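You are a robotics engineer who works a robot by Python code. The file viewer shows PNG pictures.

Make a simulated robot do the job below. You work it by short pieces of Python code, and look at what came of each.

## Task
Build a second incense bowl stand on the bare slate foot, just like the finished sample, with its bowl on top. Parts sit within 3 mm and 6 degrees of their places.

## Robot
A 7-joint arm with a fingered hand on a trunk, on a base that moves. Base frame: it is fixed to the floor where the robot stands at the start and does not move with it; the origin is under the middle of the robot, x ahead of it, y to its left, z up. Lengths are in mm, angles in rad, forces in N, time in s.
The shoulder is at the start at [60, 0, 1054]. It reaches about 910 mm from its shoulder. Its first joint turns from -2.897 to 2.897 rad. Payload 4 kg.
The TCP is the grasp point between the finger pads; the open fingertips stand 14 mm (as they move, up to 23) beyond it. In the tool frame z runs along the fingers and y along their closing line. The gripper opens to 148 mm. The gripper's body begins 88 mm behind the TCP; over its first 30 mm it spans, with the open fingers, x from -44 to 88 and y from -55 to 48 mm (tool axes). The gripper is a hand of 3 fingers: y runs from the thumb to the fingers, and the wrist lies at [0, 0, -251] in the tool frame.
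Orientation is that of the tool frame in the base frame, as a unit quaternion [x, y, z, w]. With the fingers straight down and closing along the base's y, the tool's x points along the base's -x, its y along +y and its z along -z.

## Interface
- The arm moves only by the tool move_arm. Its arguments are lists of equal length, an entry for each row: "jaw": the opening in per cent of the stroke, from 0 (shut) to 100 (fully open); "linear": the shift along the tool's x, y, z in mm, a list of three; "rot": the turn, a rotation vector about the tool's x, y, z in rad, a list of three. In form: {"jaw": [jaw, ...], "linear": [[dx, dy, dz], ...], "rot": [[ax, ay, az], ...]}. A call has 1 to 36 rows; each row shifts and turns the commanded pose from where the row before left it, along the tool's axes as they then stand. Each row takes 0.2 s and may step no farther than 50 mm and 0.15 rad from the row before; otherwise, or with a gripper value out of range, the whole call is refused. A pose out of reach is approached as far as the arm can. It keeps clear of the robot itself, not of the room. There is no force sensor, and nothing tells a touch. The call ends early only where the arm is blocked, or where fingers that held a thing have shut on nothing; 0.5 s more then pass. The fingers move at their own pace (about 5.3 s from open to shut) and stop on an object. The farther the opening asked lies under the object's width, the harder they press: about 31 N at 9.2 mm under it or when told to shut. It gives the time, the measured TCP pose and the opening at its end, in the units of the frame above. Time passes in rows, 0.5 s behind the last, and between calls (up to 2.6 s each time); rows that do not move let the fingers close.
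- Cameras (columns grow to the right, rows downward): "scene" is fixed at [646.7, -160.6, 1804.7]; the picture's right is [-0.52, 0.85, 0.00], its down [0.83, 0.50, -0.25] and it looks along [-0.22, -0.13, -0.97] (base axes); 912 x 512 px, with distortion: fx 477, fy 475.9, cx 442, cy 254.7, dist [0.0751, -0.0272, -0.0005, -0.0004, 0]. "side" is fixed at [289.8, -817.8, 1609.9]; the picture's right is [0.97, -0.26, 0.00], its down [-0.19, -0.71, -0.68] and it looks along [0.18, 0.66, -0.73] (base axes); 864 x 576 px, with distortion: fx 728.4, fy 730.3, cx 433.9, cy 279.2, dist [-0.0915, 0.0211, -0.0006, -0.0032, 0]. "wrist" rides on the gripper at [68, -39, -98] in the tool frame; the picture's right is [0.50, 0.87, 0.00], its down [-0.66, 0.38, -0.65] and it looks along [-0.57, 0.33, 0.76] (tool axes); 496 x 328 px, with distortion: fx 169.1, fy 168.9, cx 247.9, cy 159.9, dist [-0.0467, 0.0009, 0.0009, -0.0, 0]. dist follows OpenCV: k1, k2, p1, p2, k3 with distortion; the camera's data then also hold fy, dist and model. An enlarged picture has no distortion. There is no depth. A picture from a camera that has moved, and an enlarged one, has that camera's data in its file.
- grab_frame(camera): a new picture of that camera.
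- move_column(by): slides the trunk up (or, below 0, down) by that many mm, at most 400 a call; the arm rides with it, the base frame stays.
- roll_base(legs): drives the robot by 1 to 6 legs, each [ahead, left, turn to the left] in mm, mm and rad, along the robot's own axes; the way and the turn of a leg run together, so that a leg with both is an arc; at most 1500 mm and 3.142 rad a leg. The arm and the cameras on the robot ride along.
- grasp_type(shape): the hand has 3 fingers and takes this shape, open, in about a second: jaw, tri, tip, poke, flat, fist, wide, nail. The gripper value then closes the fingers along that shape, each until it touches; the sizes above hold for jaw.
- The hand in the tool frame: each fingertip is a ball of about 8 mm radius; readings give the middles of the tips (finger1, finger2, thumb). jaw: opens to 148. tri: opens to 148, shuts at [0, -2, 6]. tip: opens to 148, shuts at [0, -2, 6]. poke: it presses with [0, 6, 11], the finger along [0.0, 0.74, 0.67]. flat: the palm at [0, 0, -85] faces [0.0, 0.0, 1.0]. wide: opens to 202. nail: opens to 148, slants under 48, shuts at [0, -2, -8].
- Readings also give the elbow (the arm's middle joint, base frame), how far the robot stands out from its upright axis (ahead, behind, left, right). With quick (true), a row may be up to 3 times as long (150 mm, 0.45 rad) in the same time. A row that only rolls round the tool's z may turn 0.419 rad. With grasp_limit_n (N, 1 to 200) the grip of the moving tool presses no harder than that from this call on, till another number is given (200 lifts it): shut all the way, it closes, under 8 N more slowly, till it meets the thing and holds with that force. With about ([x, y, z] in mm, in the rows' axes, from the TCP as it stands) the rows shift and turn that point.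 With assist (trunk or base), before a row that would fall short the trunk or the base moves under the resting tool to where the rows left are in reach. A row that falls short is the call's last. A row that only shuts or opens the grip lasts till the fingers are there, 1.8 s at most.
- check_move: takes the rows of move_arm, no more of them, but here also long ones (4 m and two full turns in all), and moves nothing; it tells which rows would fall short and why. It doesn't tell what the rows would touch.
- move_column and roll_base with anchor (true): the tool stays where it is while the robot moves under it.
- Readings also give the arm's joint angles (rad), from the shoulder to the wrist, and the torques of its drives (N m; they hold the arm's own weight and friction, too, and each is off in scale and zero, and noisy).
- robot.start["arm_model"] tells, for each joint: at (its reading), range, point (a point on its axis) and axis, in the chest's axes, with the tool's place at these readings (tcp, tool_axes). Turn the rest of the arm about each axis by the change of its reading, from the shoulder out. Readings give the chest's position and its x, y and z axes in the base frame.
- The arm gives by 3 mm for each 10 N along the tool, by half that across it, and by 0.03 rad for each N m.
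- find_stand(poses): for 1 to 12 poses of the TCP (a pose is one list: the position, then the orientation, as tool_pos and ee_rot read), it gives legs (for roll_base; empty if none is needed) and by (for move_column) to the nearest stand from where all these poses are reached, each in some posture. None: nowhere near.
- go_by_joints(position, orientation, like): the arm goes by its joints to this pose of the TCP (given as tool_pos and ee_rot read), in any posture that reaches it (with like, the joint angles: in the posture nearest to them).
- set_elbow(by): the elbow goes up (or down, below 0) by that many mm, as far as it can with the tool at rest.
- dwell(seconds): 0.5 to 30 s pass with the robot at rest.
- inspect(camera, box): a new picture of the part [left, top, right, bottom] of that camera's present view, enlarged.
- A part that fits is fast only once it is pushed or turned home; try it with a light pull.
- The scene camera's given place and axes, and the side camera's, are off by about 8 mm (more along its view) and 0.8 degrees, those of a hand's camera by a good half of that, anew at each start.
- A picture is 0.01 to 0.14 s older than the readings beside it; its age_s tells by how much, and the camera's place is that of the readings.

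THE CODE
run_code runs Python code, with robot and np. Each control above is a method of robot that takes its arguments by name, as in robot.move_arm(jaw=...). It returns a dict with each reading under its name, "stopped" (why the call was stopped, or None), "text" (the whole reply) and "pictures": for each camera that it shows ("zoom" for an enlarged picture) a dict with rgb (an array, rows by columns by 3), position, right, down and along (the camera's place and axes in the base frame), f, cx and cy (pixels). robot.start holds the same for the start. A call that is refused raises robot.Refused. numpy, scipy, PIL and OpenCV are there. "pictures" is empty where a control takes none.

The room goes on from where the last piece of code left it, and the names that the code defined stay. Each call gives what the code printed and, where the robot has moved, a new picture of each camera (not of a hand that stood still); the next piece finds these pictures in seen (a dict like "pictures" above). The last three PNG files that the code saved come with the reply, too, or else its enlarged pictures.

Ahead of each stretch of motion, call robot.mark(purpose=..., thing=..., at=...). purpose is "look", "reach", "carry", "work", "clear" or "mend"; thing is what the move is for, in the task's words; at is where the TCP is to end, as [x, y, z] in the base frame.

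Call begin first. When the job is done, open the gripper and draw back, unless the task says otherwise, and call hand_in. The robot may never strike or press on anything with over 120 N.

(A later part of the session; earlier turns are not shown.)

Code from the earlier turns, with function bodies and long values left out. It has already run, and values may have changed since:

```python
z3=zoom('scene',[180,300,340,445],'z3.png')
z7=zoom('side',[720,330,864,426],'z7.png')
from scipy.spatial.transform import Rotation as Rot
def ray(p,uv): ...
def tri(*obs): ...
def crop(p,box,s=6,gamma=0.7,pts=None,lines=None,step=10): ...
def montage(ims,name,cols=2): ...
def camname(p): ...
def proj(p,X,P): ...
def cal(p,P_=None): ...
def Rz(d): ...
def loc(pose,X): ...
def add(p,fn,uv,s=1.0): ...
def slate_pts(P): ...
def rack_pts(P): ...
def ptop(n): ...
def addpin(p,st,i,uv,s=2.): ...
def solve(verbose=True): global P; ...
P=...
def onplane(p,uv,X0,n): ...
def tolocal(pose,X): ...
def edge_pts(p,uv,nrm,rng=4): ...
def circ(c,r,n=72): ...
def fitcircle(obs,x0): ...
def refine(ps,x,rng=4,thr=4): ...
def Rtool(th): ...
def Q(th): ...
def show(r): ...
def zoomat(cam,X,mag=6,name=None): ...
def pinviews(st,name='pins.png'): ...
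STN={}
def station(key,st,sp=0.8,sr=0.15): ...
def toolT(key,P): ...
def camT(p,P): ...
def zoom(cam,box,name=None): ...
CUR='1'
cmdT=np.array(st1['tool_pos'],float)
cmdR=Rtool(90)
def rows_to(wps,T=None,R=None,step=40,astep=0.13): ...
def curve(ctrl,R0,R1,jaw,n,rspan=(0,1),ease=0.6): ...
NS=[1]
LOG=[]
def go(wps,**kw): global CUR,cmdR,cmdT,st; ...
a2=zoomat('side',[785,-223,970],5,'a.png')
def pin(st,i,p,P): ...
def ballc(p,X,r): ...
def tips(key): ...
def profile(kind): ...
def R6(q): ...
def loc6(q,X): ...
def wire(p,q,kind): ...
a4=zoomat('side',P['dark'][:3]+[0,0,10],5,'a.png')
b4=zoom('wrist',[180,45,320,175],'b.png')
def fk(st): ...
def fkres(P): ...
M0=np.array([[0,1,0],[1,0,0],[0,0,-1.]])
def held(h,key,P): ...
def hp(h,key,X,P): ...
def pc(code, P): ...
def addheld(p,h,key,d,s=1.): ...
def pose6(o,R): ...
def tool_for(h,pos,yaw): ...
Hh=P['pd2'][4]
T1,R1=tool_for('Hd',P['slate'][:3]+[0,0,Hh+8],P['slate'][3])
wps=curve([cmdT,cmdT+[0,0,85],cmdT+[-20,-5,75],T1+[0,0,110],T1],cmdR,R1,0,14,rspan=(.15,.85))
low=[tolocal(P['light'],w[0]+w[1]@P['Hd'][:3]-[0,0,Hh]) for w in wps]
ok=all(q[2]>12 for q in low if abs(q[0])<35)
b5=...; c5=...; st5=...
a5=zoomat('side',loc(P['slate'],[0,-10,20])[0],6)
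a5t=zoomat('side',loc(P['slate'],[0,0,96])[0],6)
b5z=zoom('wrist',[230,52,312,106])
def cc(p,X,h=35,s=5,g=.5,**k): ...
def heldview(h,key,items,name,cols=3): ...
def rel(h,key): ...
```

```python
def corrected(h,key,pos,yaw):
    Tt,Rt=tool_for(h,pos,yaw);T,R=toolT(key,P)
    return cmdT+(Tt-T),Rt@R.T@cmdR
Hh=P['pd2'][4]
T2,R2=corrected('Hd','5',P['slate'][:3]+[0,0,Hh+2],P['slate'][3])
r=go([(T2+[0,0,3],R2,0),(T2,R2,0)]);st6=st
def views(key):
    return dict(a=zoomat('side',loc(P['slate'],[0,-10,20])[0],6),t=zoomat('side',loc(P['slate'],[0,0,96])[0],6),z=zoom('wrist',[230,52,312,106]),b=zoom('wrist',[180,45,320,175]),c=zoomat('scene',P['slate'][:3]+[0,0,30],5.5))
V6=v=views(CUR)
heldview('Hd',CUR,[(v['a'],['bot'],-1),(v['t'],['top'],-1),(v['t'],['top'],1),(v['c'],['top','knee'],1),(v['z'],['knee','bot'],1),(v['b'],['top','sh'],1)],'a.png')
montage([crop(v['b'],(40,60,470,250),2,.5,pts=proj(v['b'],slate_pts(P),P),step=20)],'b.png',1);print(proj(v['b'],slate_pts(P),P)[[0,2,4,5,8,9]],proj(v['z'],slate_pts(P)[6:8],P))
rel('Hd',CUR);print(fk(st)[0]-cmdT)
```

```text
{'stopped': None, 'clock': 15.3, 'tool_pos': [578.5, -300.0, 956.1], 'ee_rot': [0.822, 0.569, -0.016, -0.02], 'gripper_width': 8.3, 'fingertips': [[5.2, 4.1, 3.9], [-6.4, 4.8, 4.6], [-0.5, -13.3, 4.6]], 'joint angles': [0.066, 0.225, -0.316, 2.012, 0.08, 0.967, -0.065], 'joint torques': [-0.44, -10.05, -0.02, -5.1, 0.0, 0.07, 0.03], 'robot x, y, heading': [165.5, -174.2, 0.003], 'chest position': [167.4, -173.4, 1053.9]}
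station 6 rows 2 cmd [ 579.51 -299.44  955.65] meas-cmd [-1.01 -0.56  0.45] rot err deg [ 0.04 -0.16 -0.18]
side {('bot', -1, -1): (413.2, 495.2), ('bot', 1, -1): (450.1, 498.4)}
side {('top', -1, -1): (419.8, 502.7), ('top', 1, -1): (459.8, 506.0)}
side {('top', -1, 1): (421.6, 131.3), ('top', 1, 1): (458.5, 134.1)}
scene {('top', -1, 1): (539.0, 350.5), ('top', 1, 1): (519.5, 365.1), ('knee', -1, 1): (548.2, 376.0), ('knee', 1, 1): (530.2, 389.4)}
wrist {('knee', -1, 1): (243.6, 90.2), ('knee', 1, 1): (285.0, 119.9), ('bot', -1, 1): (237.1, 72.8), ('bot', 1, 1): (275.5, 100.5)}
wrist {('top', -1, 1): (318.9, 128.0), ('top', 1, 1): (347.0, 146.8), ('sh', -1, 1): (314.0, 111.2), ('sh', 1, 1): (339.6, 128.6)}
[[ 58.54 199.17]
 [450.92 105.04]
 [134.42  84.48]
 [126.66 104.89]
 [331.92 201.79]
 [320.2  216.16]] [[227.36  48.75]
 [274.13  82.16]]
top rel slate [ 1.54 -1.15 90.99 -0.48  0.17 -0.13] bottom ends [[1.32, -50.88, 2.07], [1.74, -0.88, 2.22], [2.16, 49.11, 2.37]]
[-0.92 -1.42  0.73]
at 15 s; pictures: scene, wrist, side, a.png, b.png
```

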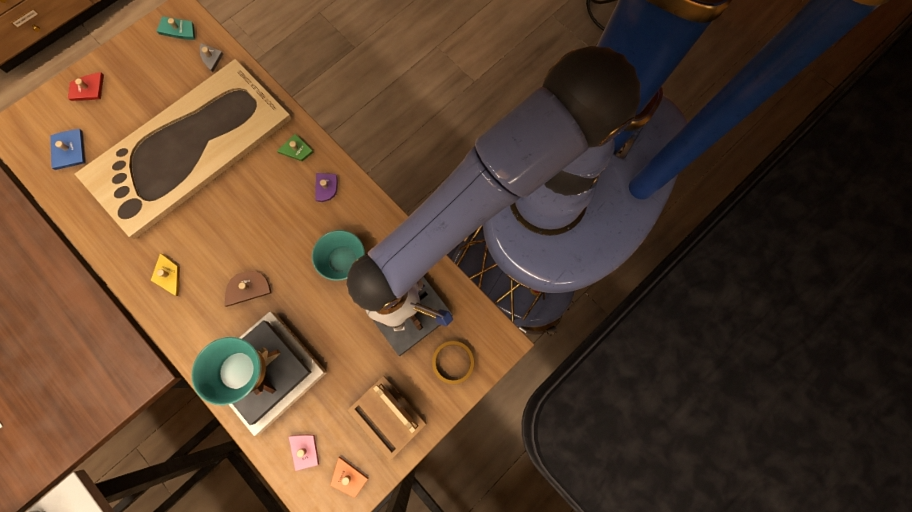

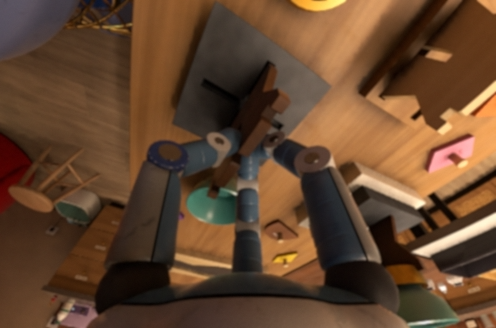

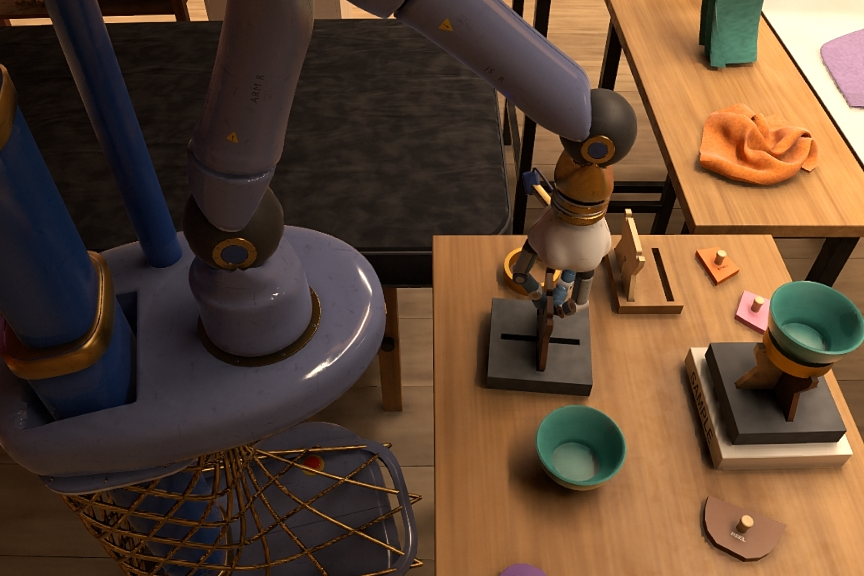

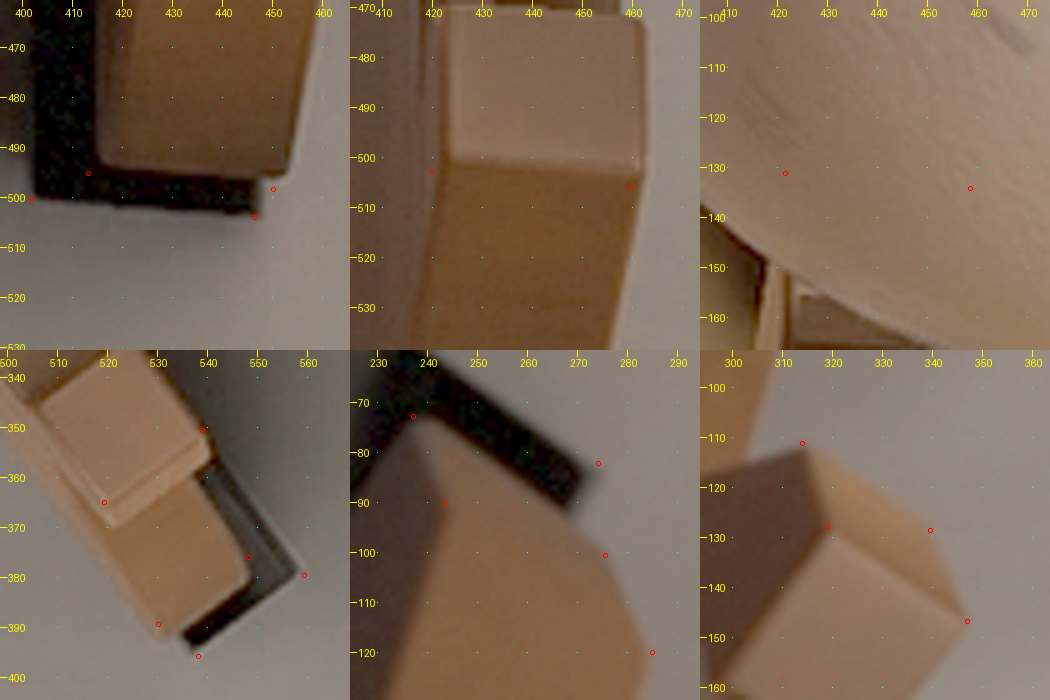

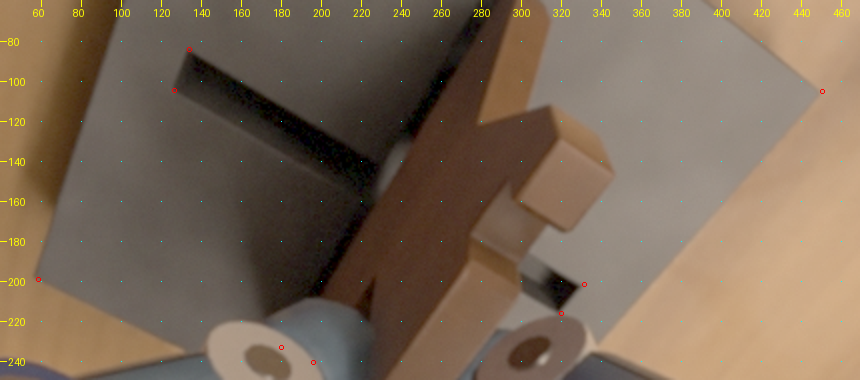

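```python
v=V6
addheld(v['a'],'Hd','6',{('bot',-1,-1):(415.3,493.8),('bot',1,-1):(453,496.3)},.7)
addheld(v['t'],'Hd','6',{('top',-1,-1):(422.5,500.3),('top',1,-1):(462.8,502.8)},.8)
addheld(v['c'],'Hd','6',{('top',-1,1):(540,351.5),('top',1,1):(520.3,365.8),('sh',-1,1):(541.2,355.5),('sh',1,1):(521.5,370),('knee',-1,1):(548.7,380),('knee',1,1):(531,393.5)},1.2)
addheld(v['z'],'Hd','6',{('knee',-1,1):(244,91.5),('knee',1,1):(284.3,120.3),('bot',-1,1):(238,72.5)},1.5)
add(v['a'],lambda P:slate_pts(P)[10:12],[(447.3,503.3),(402.2,500.2)],.6)
add(v['z'],lambda P:slate_pts(P)[7:8],[(274,82.3)],1.5)
add(v['b'],lambda P:slate_pts(P)[[0,2,4,5,8,9]],[(56.5,198.7),(449.5,105),(133.3,84),(125.5,103),(329.5,202),(319,215)],1.3)
solve(False);rel('Hd','6');rel('Hd','5');print(P['Hd'],P['sdim'],P['pd2'])
for k,T,R in LOG: print(k,toolT(k,P)[0]-T,np.degrees(Rot.from_matrix(fk(STN[k])[1]@R.T).as_rotvec()),np.degrees(Rot.from_matrix(toolT(k,P)[1]@R.T).as_rotvec()))
print(st['text'])
```

```text
top rel slate [ 1.85 -0.74 91.24 -0.35  0.13 -0.19] bottom ends [[1.84, -50.54, 2.24], [2.14, -0.54, 2.35], [2.45, 49.46, 2.47]]
top rel slate [-2.22  0.35 96.71  0.22  0.13 -0.26] bottom ends [[-1.64, -49.45, 7.72], [-1.83, 0.55, 7.83], [-2.02, 50.55, 7.94]]
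[ -0.51  -6.47 -11.03   0.4   -3.08  -0.62] [64.78 50.85 50.58  4.65] [11.76 49.93 73.86 49.67 88.88]
2 [-0.01  0.87 -0.26] [ 0.07  0.04 -0.13] [ 0.11  0.04 -0.06]
3 [-0.16  0.17 -1.17] [0.06 0.06 0.02] [0.08 0.05 0.18]
4 [-3.41  2.41  1.59] [-0.02 -0.02  0.09] [0.05 0.14 0.24]
5 [-2.14  1.06  0.18] [0.15 0.14 0.19] [-0.04  0.02  0.26]
6 [-0.63 -0.28  0.66] [ 0.07 -0.24 -0.1 ] [-0.02 -0.18 -0.06]
clock: 15.3
tool_pos: [578.5, -300.0, 956.1]
ee_rot: [0.822, 0.569, -0.016, -0.02]
gripper_width: 8.3
shape: jaw
fingertips: [[5.2, 4.1, 3.9], [-6.4, 4.8, 4.6], [-0.5, -13.3, 4.6]]
joint angles: [0.066, 0.225, -0.316, 2.012, 0.08, 0.967, -0.065]
joint torques: [-0.44, -10.05, -0.02, -5.1, 0.0, 0.07, 0.03]
elbow: [336.0, -195.2, 1373.8]
joints allow a turn about the tool's z of: [4.014, -2.967]
trunk travel left (down, up): [-489.0, 101.0]
robot x, y, heading: [165.5, -174.2, 0.003]
stands out: [477.0, 326.0, 324.0, 296.0]
chest position: [167.4, -173.4, 1053.9]
chest axes: [[1.0, 0.0014, 0.0], [-0.0014, 1.0, 0.0], [0.0, 0.0, 1.0]]
at 15 s; pictures: none, as the robot has not moved
```

```python
S=Rz(P['slate'][3])
r=go([(cmdT+S@[-1.7,0.25,-1.0],Rz(0.25)@cmdR,0)]);st7=st
V7=v=views(CUR)
heldview('Hd',CUR,[(v['a'],['bot'],-1),(v['t'],['top'],-1),(v['c'],['top','knee'],1),(v['z'],['knee','bot'],1)],'a.png',2)
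rel('Hd',CUR);print(fk(st)[0]+P['fkoff']-cmdT)
```

```text
{'stopped': None, 'clock': 15.8, 'tool_pos': [577.8, -296.9, 954.5], 'ee_rot': [0.819, 0.573, -0.016, -0.02], 'gripper_width': 8.3, 'fingertips': [[5.2, 4.1, 3.9], [-6.4, 4.8, 4.6], [-0.5, -13.3, 4.6]], 'joint angles': [0.065, 0.222, -0.312, 2.021, 0.077, 0.962, -0.068], 'joint torques': [-0.38, -9.91, -0.05, -5.08, 0.04, 0.13, 0.04], 'robot x, y, heading': [165.5, -174.2, 0.003], 'chest position': [167.4, -173.4, 1053.9]}
station 7 rows 1 cmd [ 578.01 -298.61  954.65] meas-cmd [-0.21  1.71 -0.15] rot err deg [ 0.06 -0.16  0.14]
side {('bot', -1, -1): (406.9, 489.1), ('bot', 1, -1): (443.8, 492.0)}
side {('top', -1, -1): (412.8, 496.8), ('top', 1, -1): (452.7, 499.8)}
scene {('top', -1, 1): (549.8, 353.3), ('top', 1, 1): (530.4, 368.1), ('knee', -1, 1): (558.0, 378.8), ('knee', 1, 1): (540.2, 392.4)}
wrist {('knee', -1, 1): (243.9, 90.1), ('knee', 1, 1): (285.2, 119.8), ('bot', -1, 1): (237.3, 72.7), ('bot', 1, 1): (275.7, 100.5)}
top rel slate [-0.15  1.46 89.44  0.1   0.2  -0.15] bottom ends [[0.17, -48.24, 0.38], [0.08, 1.76, 0.56], [-0.01, 51.76, 0.73]]
[-0.93  1.1   0.07]
at 16 s; pictures: scene, wrist, side, a.png
```

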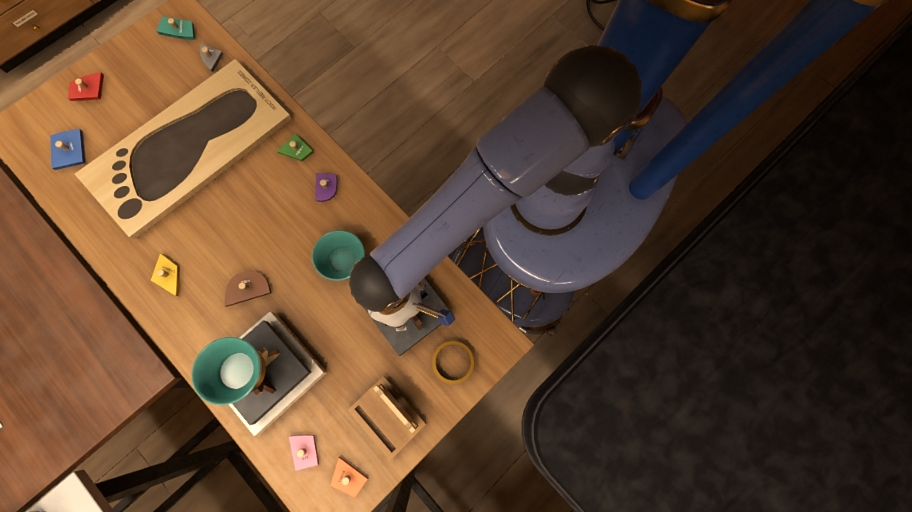

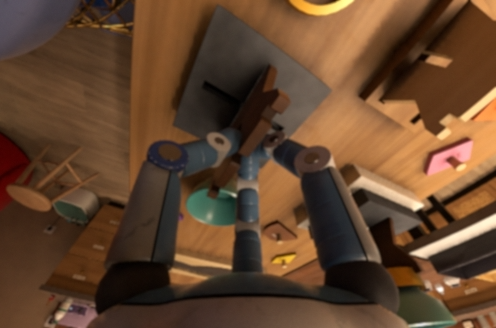

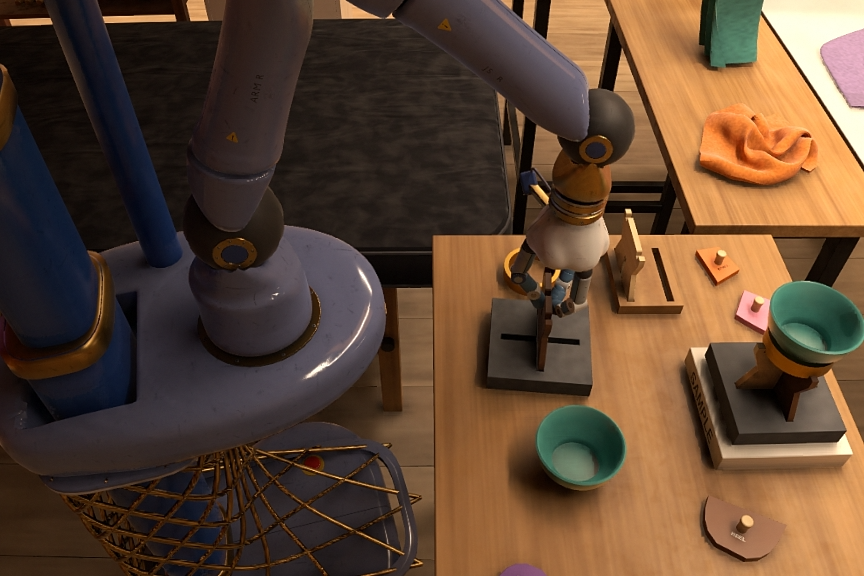

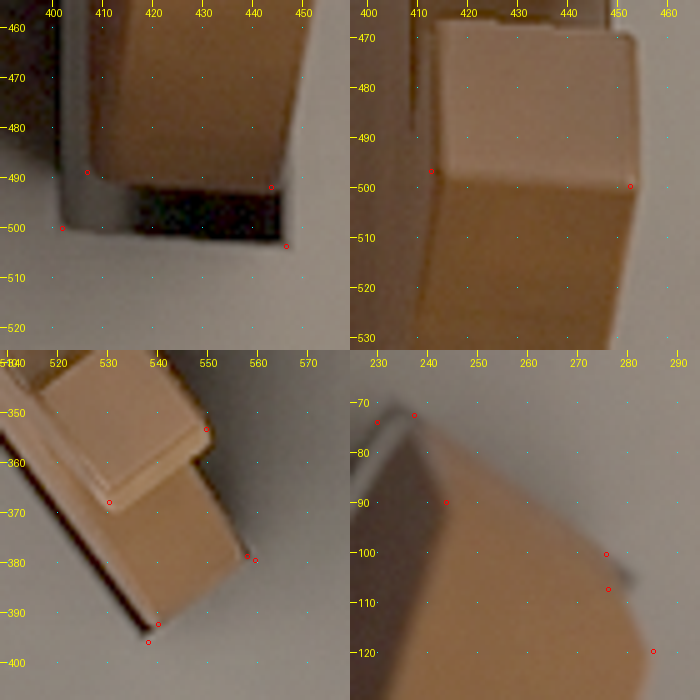

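```python
r=go([(cmdT+S@[-0.05,-0.8,-0.3],cmdR,0),(cmdT+S@[-0.05,-0.8,-2],cmdR,0),(cmdT+S@[-0.05,-0.8,-4],cmdR,0)]);st8=st
V8=v=views(CUR)
heldview('Hd',CUR,[(v['a'],['bot'],-1),(v['t'],['top'],-1),(v['c'],['top','knee'],1),(v['z'],['knee','bot'],1)],'a.png',2)
rel('Hd',CUR);print(fk(st)[0]+P['fkoff']-cmdT)
```

```text
{'stopped': None, 'clock': 16.8, 'tool_pos': [576.7, -299.3, 951.4], 'ee_rot': [0.819, 0.573, -0.016, -0.02], 'gripper_width': 8.3, 'fingertips': [[5.2, 4.1, 3.9], [-6.4, 4.8, 4.6], [-0.5, -13.3, 4.6]], 'joint angles': [0.068, 0.229, -0.312, 2.026, 0.082, 0.949, -0.073], 'joint torques': [-0.12, -9.46, -0.14, -5.02, 0.12, 0.04, -0.03], 'robot x, y, heading': [165.5, -174.2, 0.003], 'chest position': [167.5, -173.4, 1053.9]}
station 8 rows 3 cmd [ 577.68 -299.34  950.65] meas-cmd [-0.98  0.04  0.75] rot err deg [ 0.06 -0.16  0.14]
side {('bot', -1, -1): (404.5, 508.0), ('bot', 1, -1): (441.3, 510.9)}
side {('top', -1, -1): (410.2, 517.4), ('top', 1, -1): (450.0, 520.3)}
scene {('top', -1, 1): (545.7, 347.5), ('top', 1, 1): (526.4, 362.2), ('knee', -1, 1): (554.2, 373.3), ('knee', 1, 1): (536.4, 386.9)}
wrist {('knee', -1, 1): (243.9, 90.1), ('knee', 1, 1): (285.2, 119.8), ('bot', -1, 1): (237.3, 72.7), ('bot', 1, 1): (275.7, 100.5)}
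top rel slate [-0.33 -1.18 86.34  0.1   0.2  -0.15] bottom ends [[-0.01, -50.87, -2.72], [-0.1, -0.87, -2.54], [-0.19, 49.13, -2.37]]
[-0.19  1.12  0.08]
at 17 s; pictures: scene, wrist, side, a.png
```

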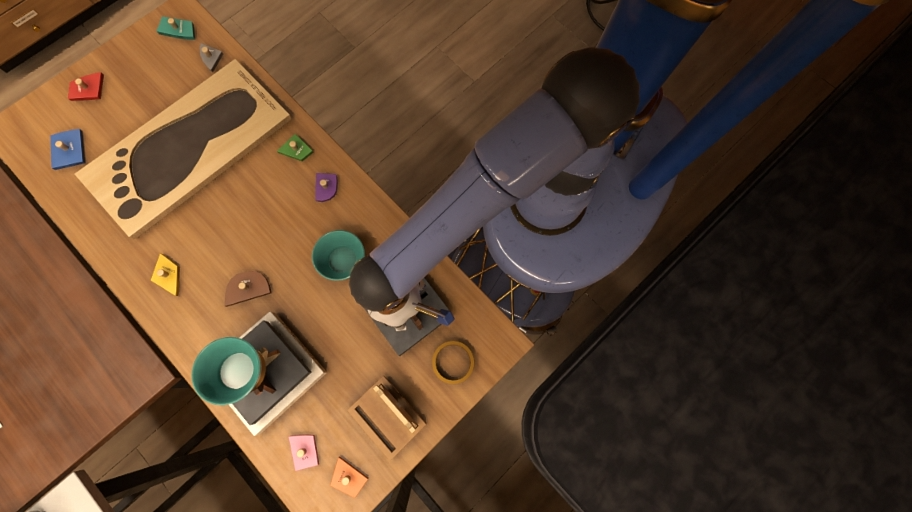

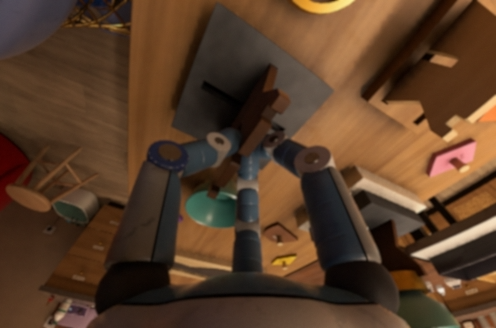

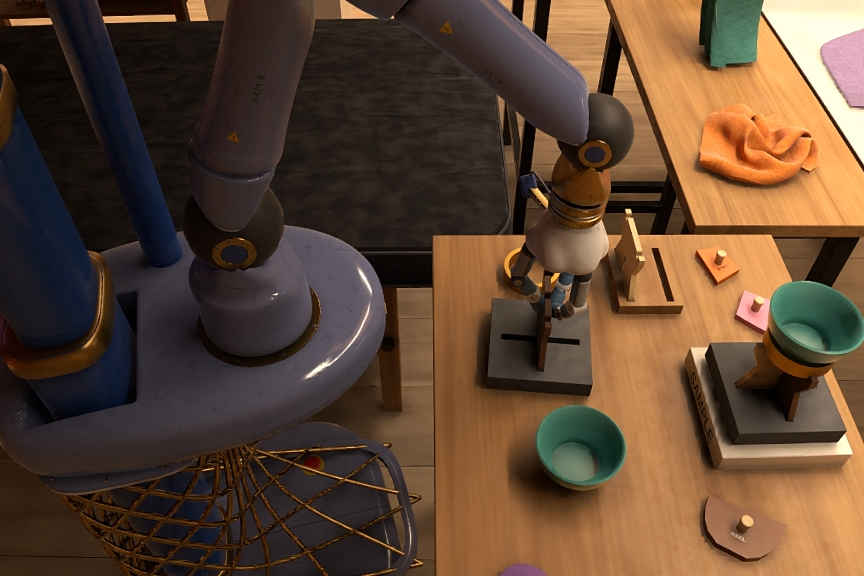

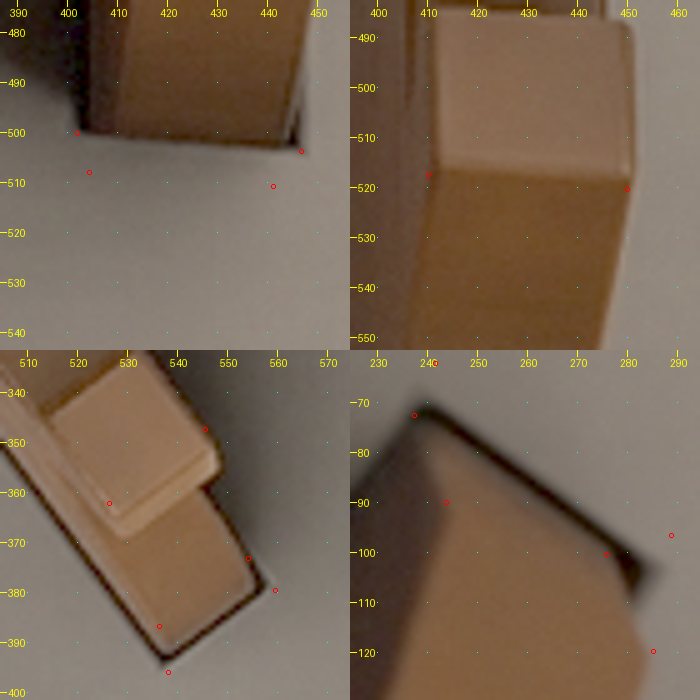

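```python
X,_=tri((cal(z7),(240,99)),(cal(z3),(459,181)));print('sample plate top above its foot',tolocal(P['sam'],X))
r=go([(cmdT+[0,0,-3.5],cmdR,0),(cmdT+[0,0,-6.2],cmdR,0),(cmdT+[0,0,-8],cmdR,0)]);st9=st
V9=v=views(CUR)
heldview('Hd',CUR,[(v['a'],['knee'],-1),(v['t'],['top'],-1),(v['c'],['top','knee'],1),(v['b'],['top','sh'],1)],'a.png',2)
rel('Hd',CUR);print(fk(st)[0]+P['fkoff']-cmdT)
```

```text
sample plate top above its foot [-45.49  -0.17  78.55]
{'stopped': None, 'clock': 17.7, 'tool_pos': [576.3, -298.4, 943.2], 'ee_rot': [0.819, 0.573, -0.016, -0.02], 'gripper_width': 8.3, 'fingertips': [[5.2, 4.1, 3.9], [-6.4, 4.8, 4.6], [-0.5, -13.3, 4.6]], 'joint angles': [0.072, 0.241, -0.311, 2.037, 0.086, 0.929, -0.079], 'joint torques': [0.25, -9.53, -0.31, -5.02, 0.11, 0.04, -0.03], 'robot x, y, heading': [165.5, -174.2, 0.003], 'chest position': [167.4, -173.4, 1053.9]}
station 9 rows 3 cmd [ 577.68 -299.34  942.65] meas-cmd [-1.38  0.94  0.55] rot err deg [ 0.06 -0.16  0.14]
side {('knee', -1, -1): (404.4, 487.1), ('knee', 1, -1): (441.4, 490.0)}
side {('top', -1, -1): (401.9, 540.7), ('top', 1, -1): (441.3, 543.6)}
scene {('top', -1, 1): (549.7, 350.9), ('top', 1, 1): (530.6, 365.4), ('knee', -1, 1): (557.8, 376.2), ('knee', 1, 1): (540.2, 389.6)}
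wrist {('top', -1, 1): (318.9, 128.1), ('top', 1, 1): (347.0, 146.9), ('sh', -1, 1): (314.0, 111.3), ('sh', 1, 1): (339.6, 128.7)}
top rel slate [-1.02 -0.48 78.14  0.1   0.2  -0.15] bottom ends [[-0.7, -50.17, -10.92], [-0.79, -0.17, -10.74], [-0.88, 49.83, -10.57]]
[-1.5   0.36  0.65]
at 18 s; pictures: scene, wrist, side, a.png
```

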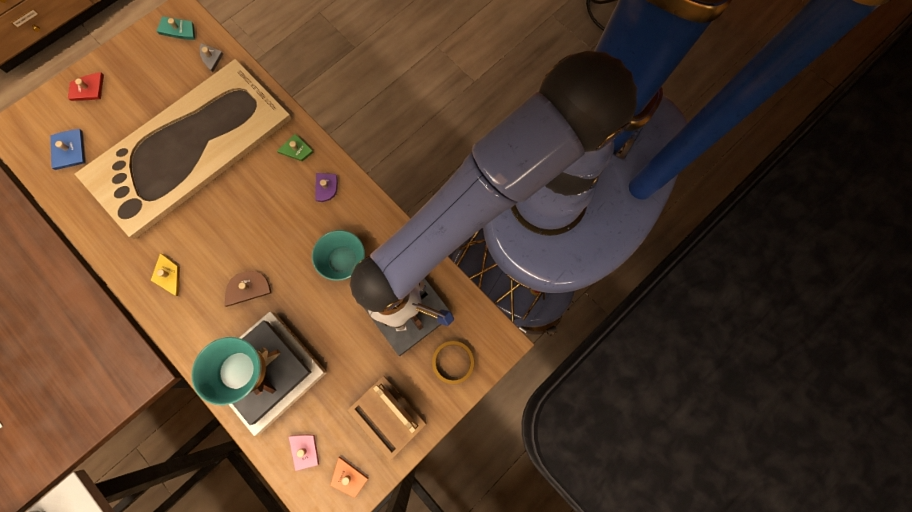

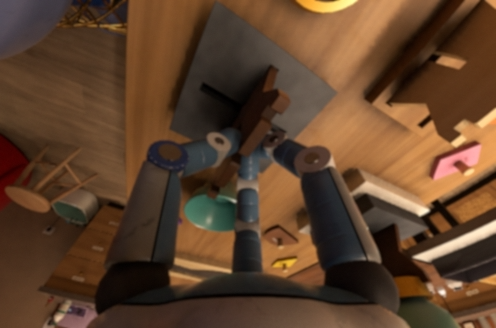

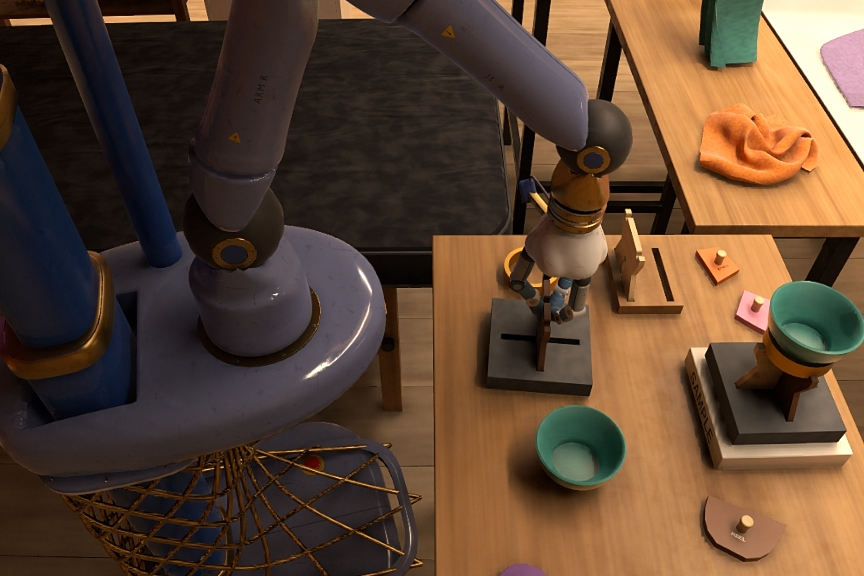

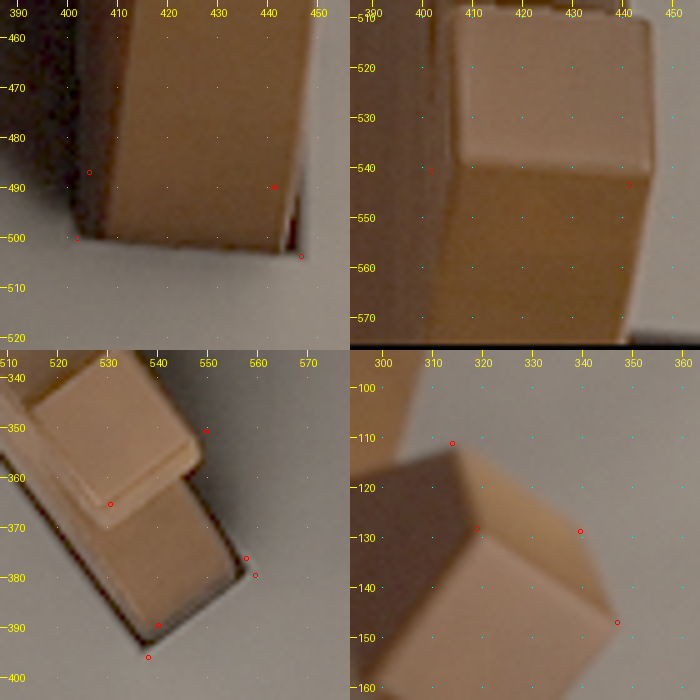

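```python
def pin_rz(p,key,i,uv,w=8.3):
    T,R=toolT(key,P);a=np.radians([30,150,270][i]);er=np.array([np.cos(a),np.sin(a),0]);el=np.array([-er[1],er[0],0])
    s=np.sign((np.array(p['position'])-T)@(R@el));X=(onplane(p,uv,T+R@(s*w*el),R@el)-T)@R;return np.array([X@er,X[2]])
print('closed',pin_rz(b4,'4',0,(304,236)),pin_rz(a4,'4',1,(518,249)),'mid',pin_rz(b4,'4',0,(397,283),9.5),pin_rz(a4,'4',1,(596,204),9.5))
print('r33',pin_rz(a2,'2',1,(591,368)),'mid',pin_rz(a2,'2',1,(652,296),9.5))
def chain(r):
    f=(r-7)/(33.4-7)
    pc_=pin_rz(a4,'4',1,(518,249));mc=pin_rz(a4,'4',1,(596,204),9.5);po=pin_rz(a2,'2',1,(591,368));mo=pin_rz(a2,'2',1,(652,296),9.5)
    K=np.array([[r,5.5],pc_+f*(po-pc_),mc+f*(mo-mc)]);t=np.linspace(0,1,12)[:,None]
    K=np.r_[K[0]+t*(K[1]-K[0]),K[1]+t*(K[2]-K[1])]
    return np.c_[K[:,0]*.866,K[:,0]*.5,K[:,1]]
def Rlean(th): return Rot.from_euler('x',th,degrees=True).as_matrix()@M0   # tool axes in the plate frame
for th in (0,25,35,40,45):
  for x0,dep in((27,15),(29,16),(31,17)):
    R=Rlean(th);T=np.array([6,-x0,-dep])-R@[0,0,5.5];out=[]
    for rr in (7,12,16,20,24):
        X=T+chain(rr)@R.T;d=np.hypot(np.maximum(np.abs(X[:,1])-4,0),np.maximum(X[:,2],0));out.append(d.min()-9.5)
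    o=T+R@[-13.9,8,5.5];edge=50-14.4*max(0,-o[2]-11.7)/28.6
    print(th,x0,dep,np.array(out),'outer margin',round(edge+o[1],1),'wrist dir',-R[:,2])
```

```text
closed [23.52 -9.25] [25.22 -7.78] mid [ 39.76 -39.17] [ 42.53 -37.41]
r33 [48.28 -9.05] mid [ 57.48 -42.36]
0 27 15 [-8.52 -9.5  -9.5  -9.5  -9.5 ] outer margin 7.4 wrist dir [-0. -0.  1.]
0 29 16 [-7.7 -9.5 -9.5 -9.5 -9.5] outer margin 4.9 wrist dir [-0. -0.  1.]
0 31 17 [-6.55 -9.36 -9.5  -9.5  -9.5 ] outer margin 2.4 wrist dir [-0. -0.  1.]
25 27 15 [ 1.14 -1.24 -3.26 -5.36 -7.67] outer margin 5.8 wrist dir [-0.   -0.42  0.91]
25 29 16 [ 2.54  0.19 -1.78 -3.88 -6.12] outer margin 3.3 wrist dir [-0.   -0.42  0.91]
25 31 17 [ 4.01  1.63 -0.3  -2.39 -4.56] outer margin 0.8 wrist dir [-0.   -0.42  0.91]
35 27 15 [ 4.98  2.53  0.4  -1.78 -4.11] outer margin 5.9 wrist dir [-0.   -0.57  0.82]
35 29 16 [ 6.64  4.23  2.15 -0.   -2.32] outer margin 3.4 wrist dir [-0.   -0.57  0.82]
35 31 17 [ 8.32  5.93  3.91  1.75 -0.5 ] outer margin 0.9 wrist dir [-0.   -0.57  0.82]
40 27 15 [ 6.7   4.18  2.03 -0.2  -2.56] outer margin 6.2 wrist dir [-0.   -0.64  0.77]
40 29 16 [ 8.48  6.01  3.89  1.69 -0.66] outer margin 3.7 wrist dir [-0.   -0.64  0.77]
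40 31 17 [10.27  7.83  5.78  3.56  1.28] outer margin 1.2 wrist dir [-0.   -0.64  0.77]
45 27 15 [ 8.25  5.69  3.5   1.22 -1.2 ] outer margin 6.6 wrist dir [-0.   -0.71  0.71]
45 29 16 [10.14  7.61  5.47  3.2   0.8 ] outer margin 4.1 wrist dir [-0.   -0.71  0.71]
45 31 17 [12.05  9.55  7.43  5.18  2.8 ] outer margin 1.6 wrist dir [-0.   -0.71  0.71]
at 18 s; pictures: none, as the robot has not moved
```

```python
RL=Rlean(40);TL=np.array([5.3,-28.5,-15.5])-RL@[0,0,5.5]
Rl=Rz(P['light'][3])@RL;gl=loc(P['light'],TL)[0]
yawL=P['slate'][3]+90;Rp=Rz(yawL)@RL;gp=P['slate'][:3]+[0,0,78.3]+Rz(yawL)@TL
print(gl,gp)
rows,_,_=rows_to([(cmdT+[0,0,45],cmdR,30),(gl+[0,0,50],Rl,30),(gl,Rl,30),(gl+[0,0,125],Rl,30),(gp+[0,0,115],Rp,30),(gp,Rp,30),(gp-60*Rp[:,2],Rp,30)],step=60,astep=.2)
print(len(rows['jaw']),robot.check_move(**rows)['text'])
```

```text
[ 729.62 -243.32  932.91] [ 603.56 -303.14  943.42]
20 would fall short: row 16, 17 (row 16: joint 6 at its end (1 is at the shoulder); short by 8.0 mm and 0.087 rad; another posture of the arm reaches the last pose; with assist the robot looks for a place from which the rows are in reach)
fingertips at the last pose, as now bent (base frame): [[635.0, -310.0, 989.0], [643.0, -313.0, 982.0], [632.0, -327.0, 985.0]]
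at 18 s; pictures: scene, wrist, side
```

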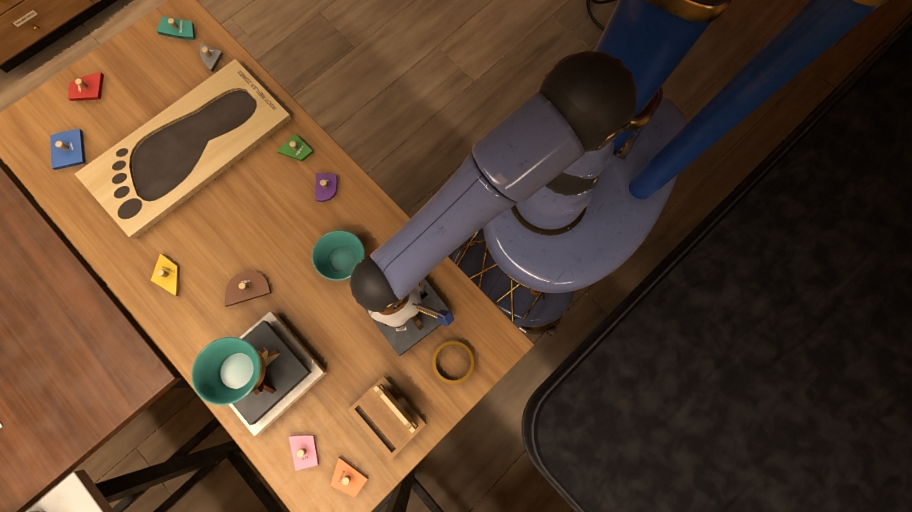

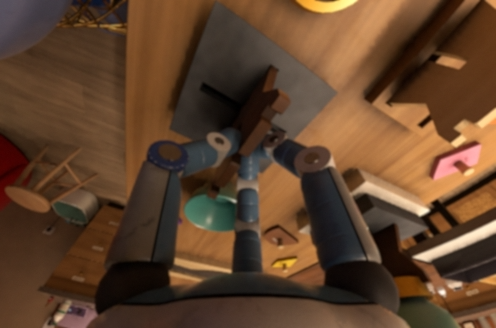

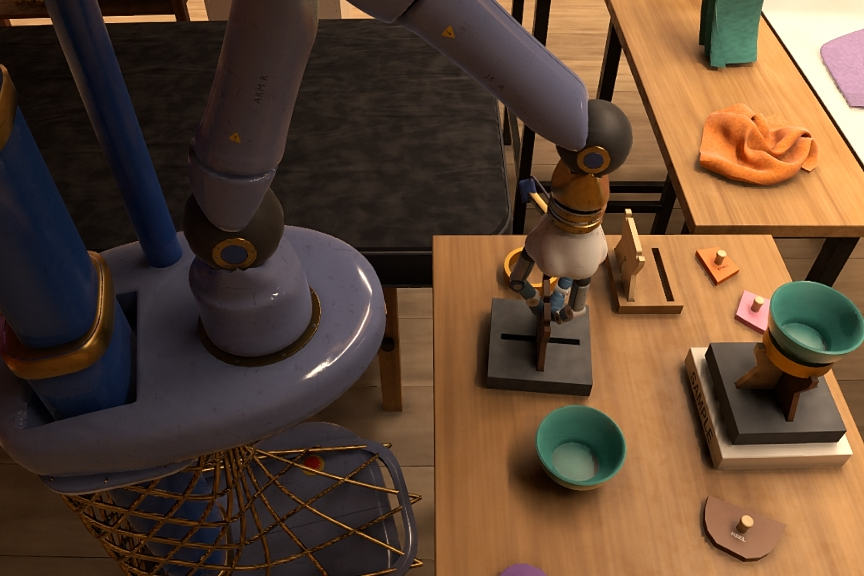

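```python
robot.mark(purpose='clear',thing='dark plate of the stand',at=(cmdT+[0,0,90]).round(1).tolist())
r=go([(cmdT,cmdR,30)])
r=robot.move_column(by=90);show(r);cmdT=cmdT+[0,0,90]
NS[0]+=1;CUR=str(NS[0]);station(CUR,r);st=r;print(np.array(r['tool_pos'])-cmdT)
rows,_,_=rows_to([(gl+[0,0,50],Rl,30),(gl,Rl,30),(gl+[0,0,115],Rl,30),(gp+[0,0,110],Rp,30),(gp,Rp,30),(gp-60*Rp[:,2],Rp,30)],step=60,astep=.2)
print(len(rows['jaw']),robot.check_move(**rows)['text'])
a=zoomat('side',P['slate'][:3]+[0,0,45],4);b=zoom('wrist',[180,20,340,150])
D0=np.r_[P['slate'][:3]+[0,0,78.3],P['slate'][3]]
montage([crop(a,(300,60,560,560),2,.5,lines=wire(a,D0,'dark'),step=20),crop(b,(60,0,400,324),2,.5,lines=wire(b,D0,'dark'),step=20)],'a.png',2)
```

```text
{'stopped': None, 'clock': 19.0, 'tool_pos': [576.3, -298.2, 942.8], 'ee_rot': [0.819, 0.573, -0.016, -0.02], 'gripper_width': 45.7, 'fingertips': [[25.8, 14.6, 6.1], [-25.1, 14.0, 6.7], [-0.3, -31.7, 5.2]], 'joint angles': [0.07, 0.241, -0.311, 2.037, 0.086, 0.927, -0.079], 'joint torques': [-0.13, -9.66, -0.22, -5.2, 0.09, 0.12, -0.01], 'robot x, y, heading': [165.5, -174.2, 0.003], 'chest position': [167.5, -173.4, 1053.9]}
station 10 rows 1 cmd [ 577.68 -299.34  942.65] meas-cmd [-1.38  1.14  0.15] rot err deg [ 0.06 -0.16  0.14]
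{'stopped': None, 'clock': 21.0, 'tool_pos': [576.6, -298.5, 1032.1], 'ee_rot': [0.819, 0.573, -0.016, -0.02], 'gripper_width': 45.9, 'fingertips': [[25.8, 14.6, 6.1], [-26.4, 14.9, 6.3], [-0.3, -31.7, 5.2]], 'joint angles': [0.037, 0.244, -0.349, 2.037, 0.098, 0.927, -0.089], 'joint torques': [-0.5, -9.67, -0.46, -5.4, -0.01, 0.18, 0.02], 'robot x, y, heading': [165.5, -174.2, 0.003], 'chest position': [166.5, -172.7, 1142.5]}
[-1.08  0.84 -0.55]
18 every row is in reach
fingertips at the last pose, as now bent (base frame): [[622.0, -294.0, 1002.0], [659.0, -308.0, 969.0], [625.0, -344.0, 986.0]]
at 21 s; pictures: scene, wrist, side, a.png
```

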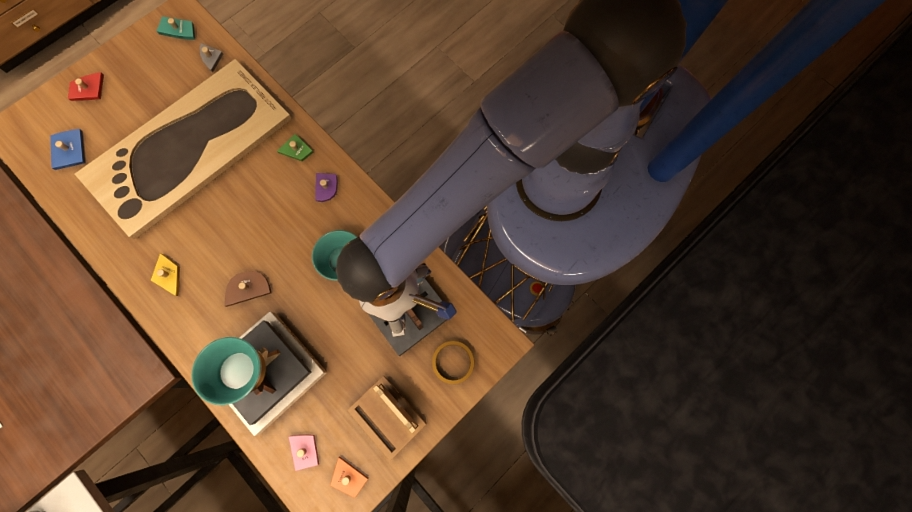

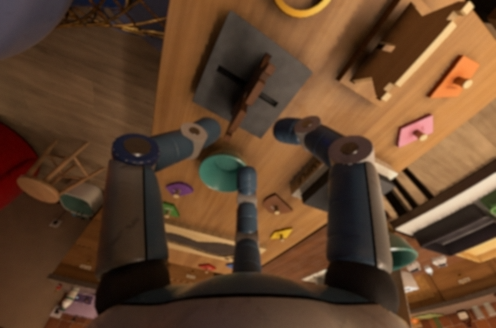

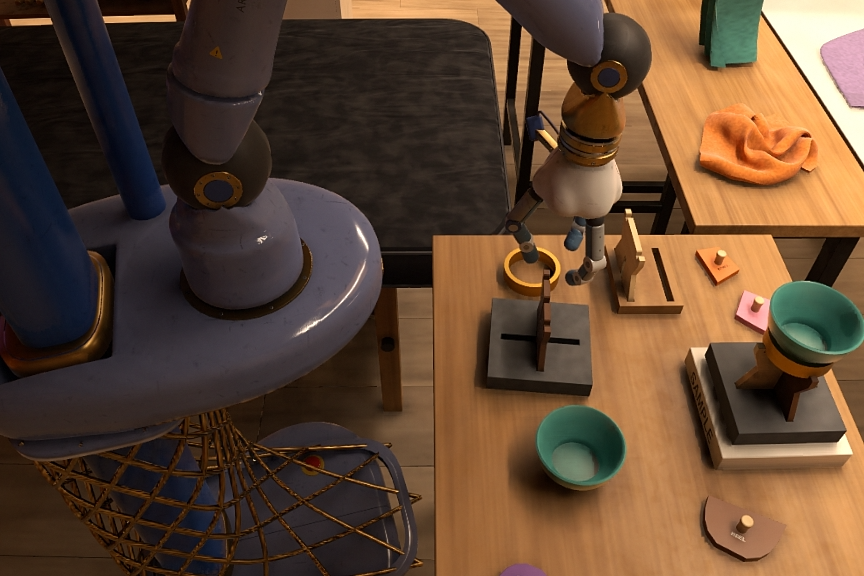

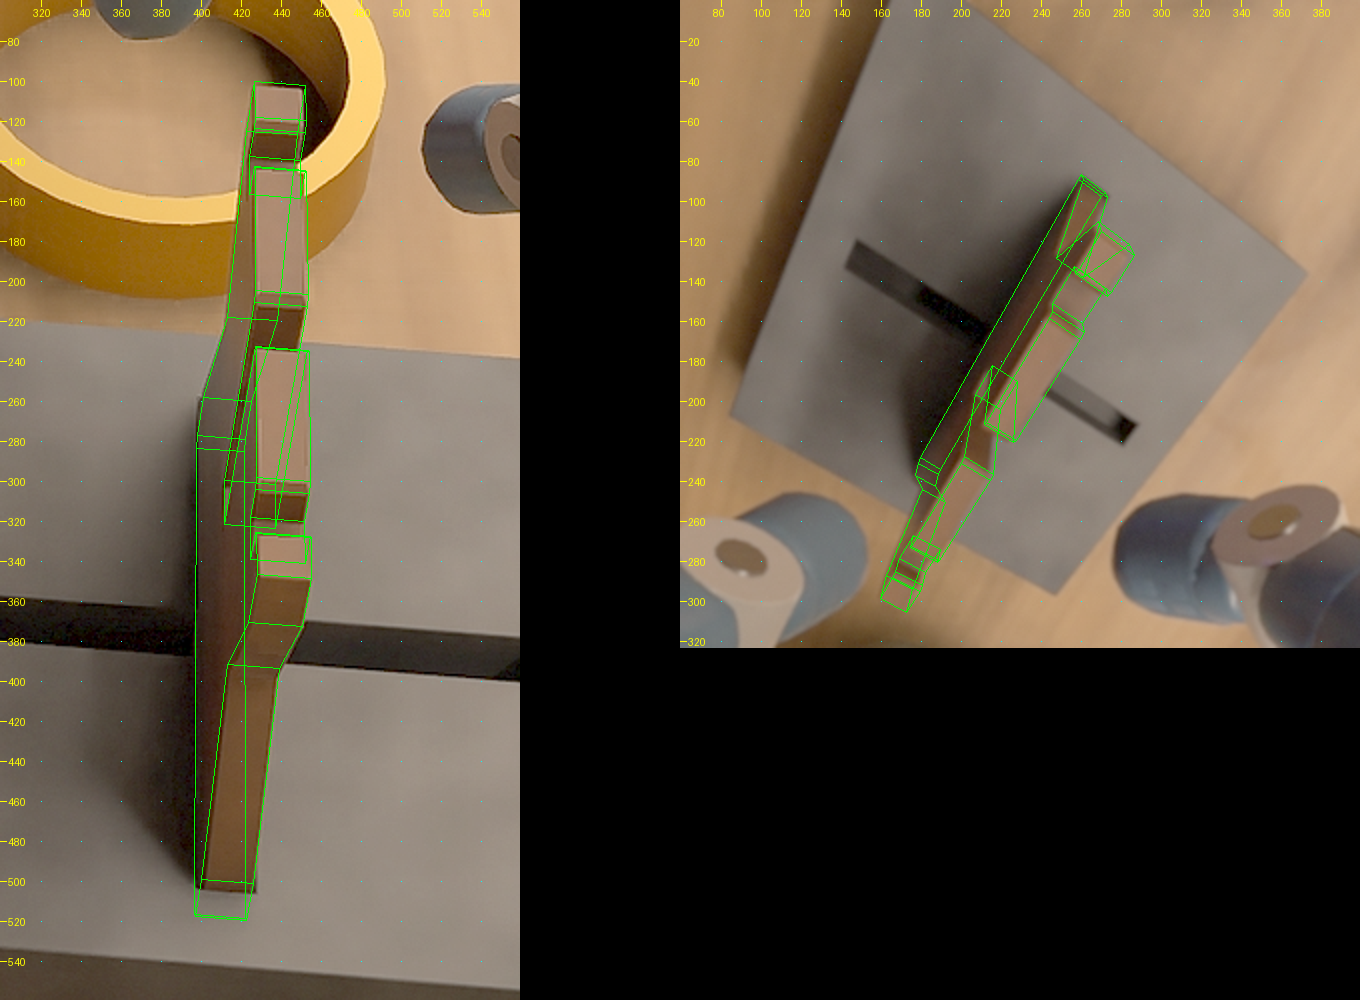

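```python
OFF=np.array([-1.1,0.8,0.2])
g=gl-OFF
robot.mark(purpose='reach',thing='light plate of the stand',at=g.round(1).tolist())
wps=curve([cmdT,g+[-10,-4,115],g+[0,0,95],g+[0,0,48]],cmdR,Rl,30,9,rspan=(0,.9),ease=.35)+[(g+[0,0,z],Rl,30) for z in (31,16,6,0)]
r=go(wps)
a=zoomat('side',P['light'][:3]+[0,-20,0],4);b=zoom('wrist',[160,30,340,190]);c=zoomat('scene',P['light'][:3],5)
montage([crop(a,(200,100,700,500),1,.7,lines=wire(a,P['light'],'light'),step=50),crop(b,(0,0,496,324),1,.7,lines=wire(b,P['light'],'light'),step=50),crop(c,(200,50,700,450),1,.7,step=50)],'a.png',2)
print(tolocal(P['light'],tips(CUR)),fk(st)[0]+P['fkoff']-gl)
```

```text
{'stopped': None, 'clock': 23.9, 'tool_pos': [730.0, -242.6, 931.0], 'ee_rot': [0.743, 0.576, 0.27, -0.211], 'gripper_width': 45.9, 'fingertips': [[25.8, 14.6, 6.1], [-26.4, 14.9, 6.3], [-0.3, -31.7, 5.2]], 'joint angles': [0.428, 0.834, -0.044, 1.588, 0.838, 1.075, -0.752], 'joint torques': [-0.15, -16.86, 0.37, -4.23, 0.51, 0.43, 0.02], 'robot x, y, heading': [165.5, -174.2, 0.003], 'chest position': [166.7, -172.8, 1142.5]}
station 12 rows 13 cmd [ 730.72 -244.12  932.71] meas-cmd [-0.72  1.52 -1.71] rot err deg [0.09 0.13 0.21]
[[ 20.03  -7.52  -1.3 ]
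 [ 20.39 -47.34 -35.04]
 [-26.24 -28.24 -17.29]] [-0.56 -0.13 -2.31]
at 24 s; pictures: scene, wrist, side, a.png
```

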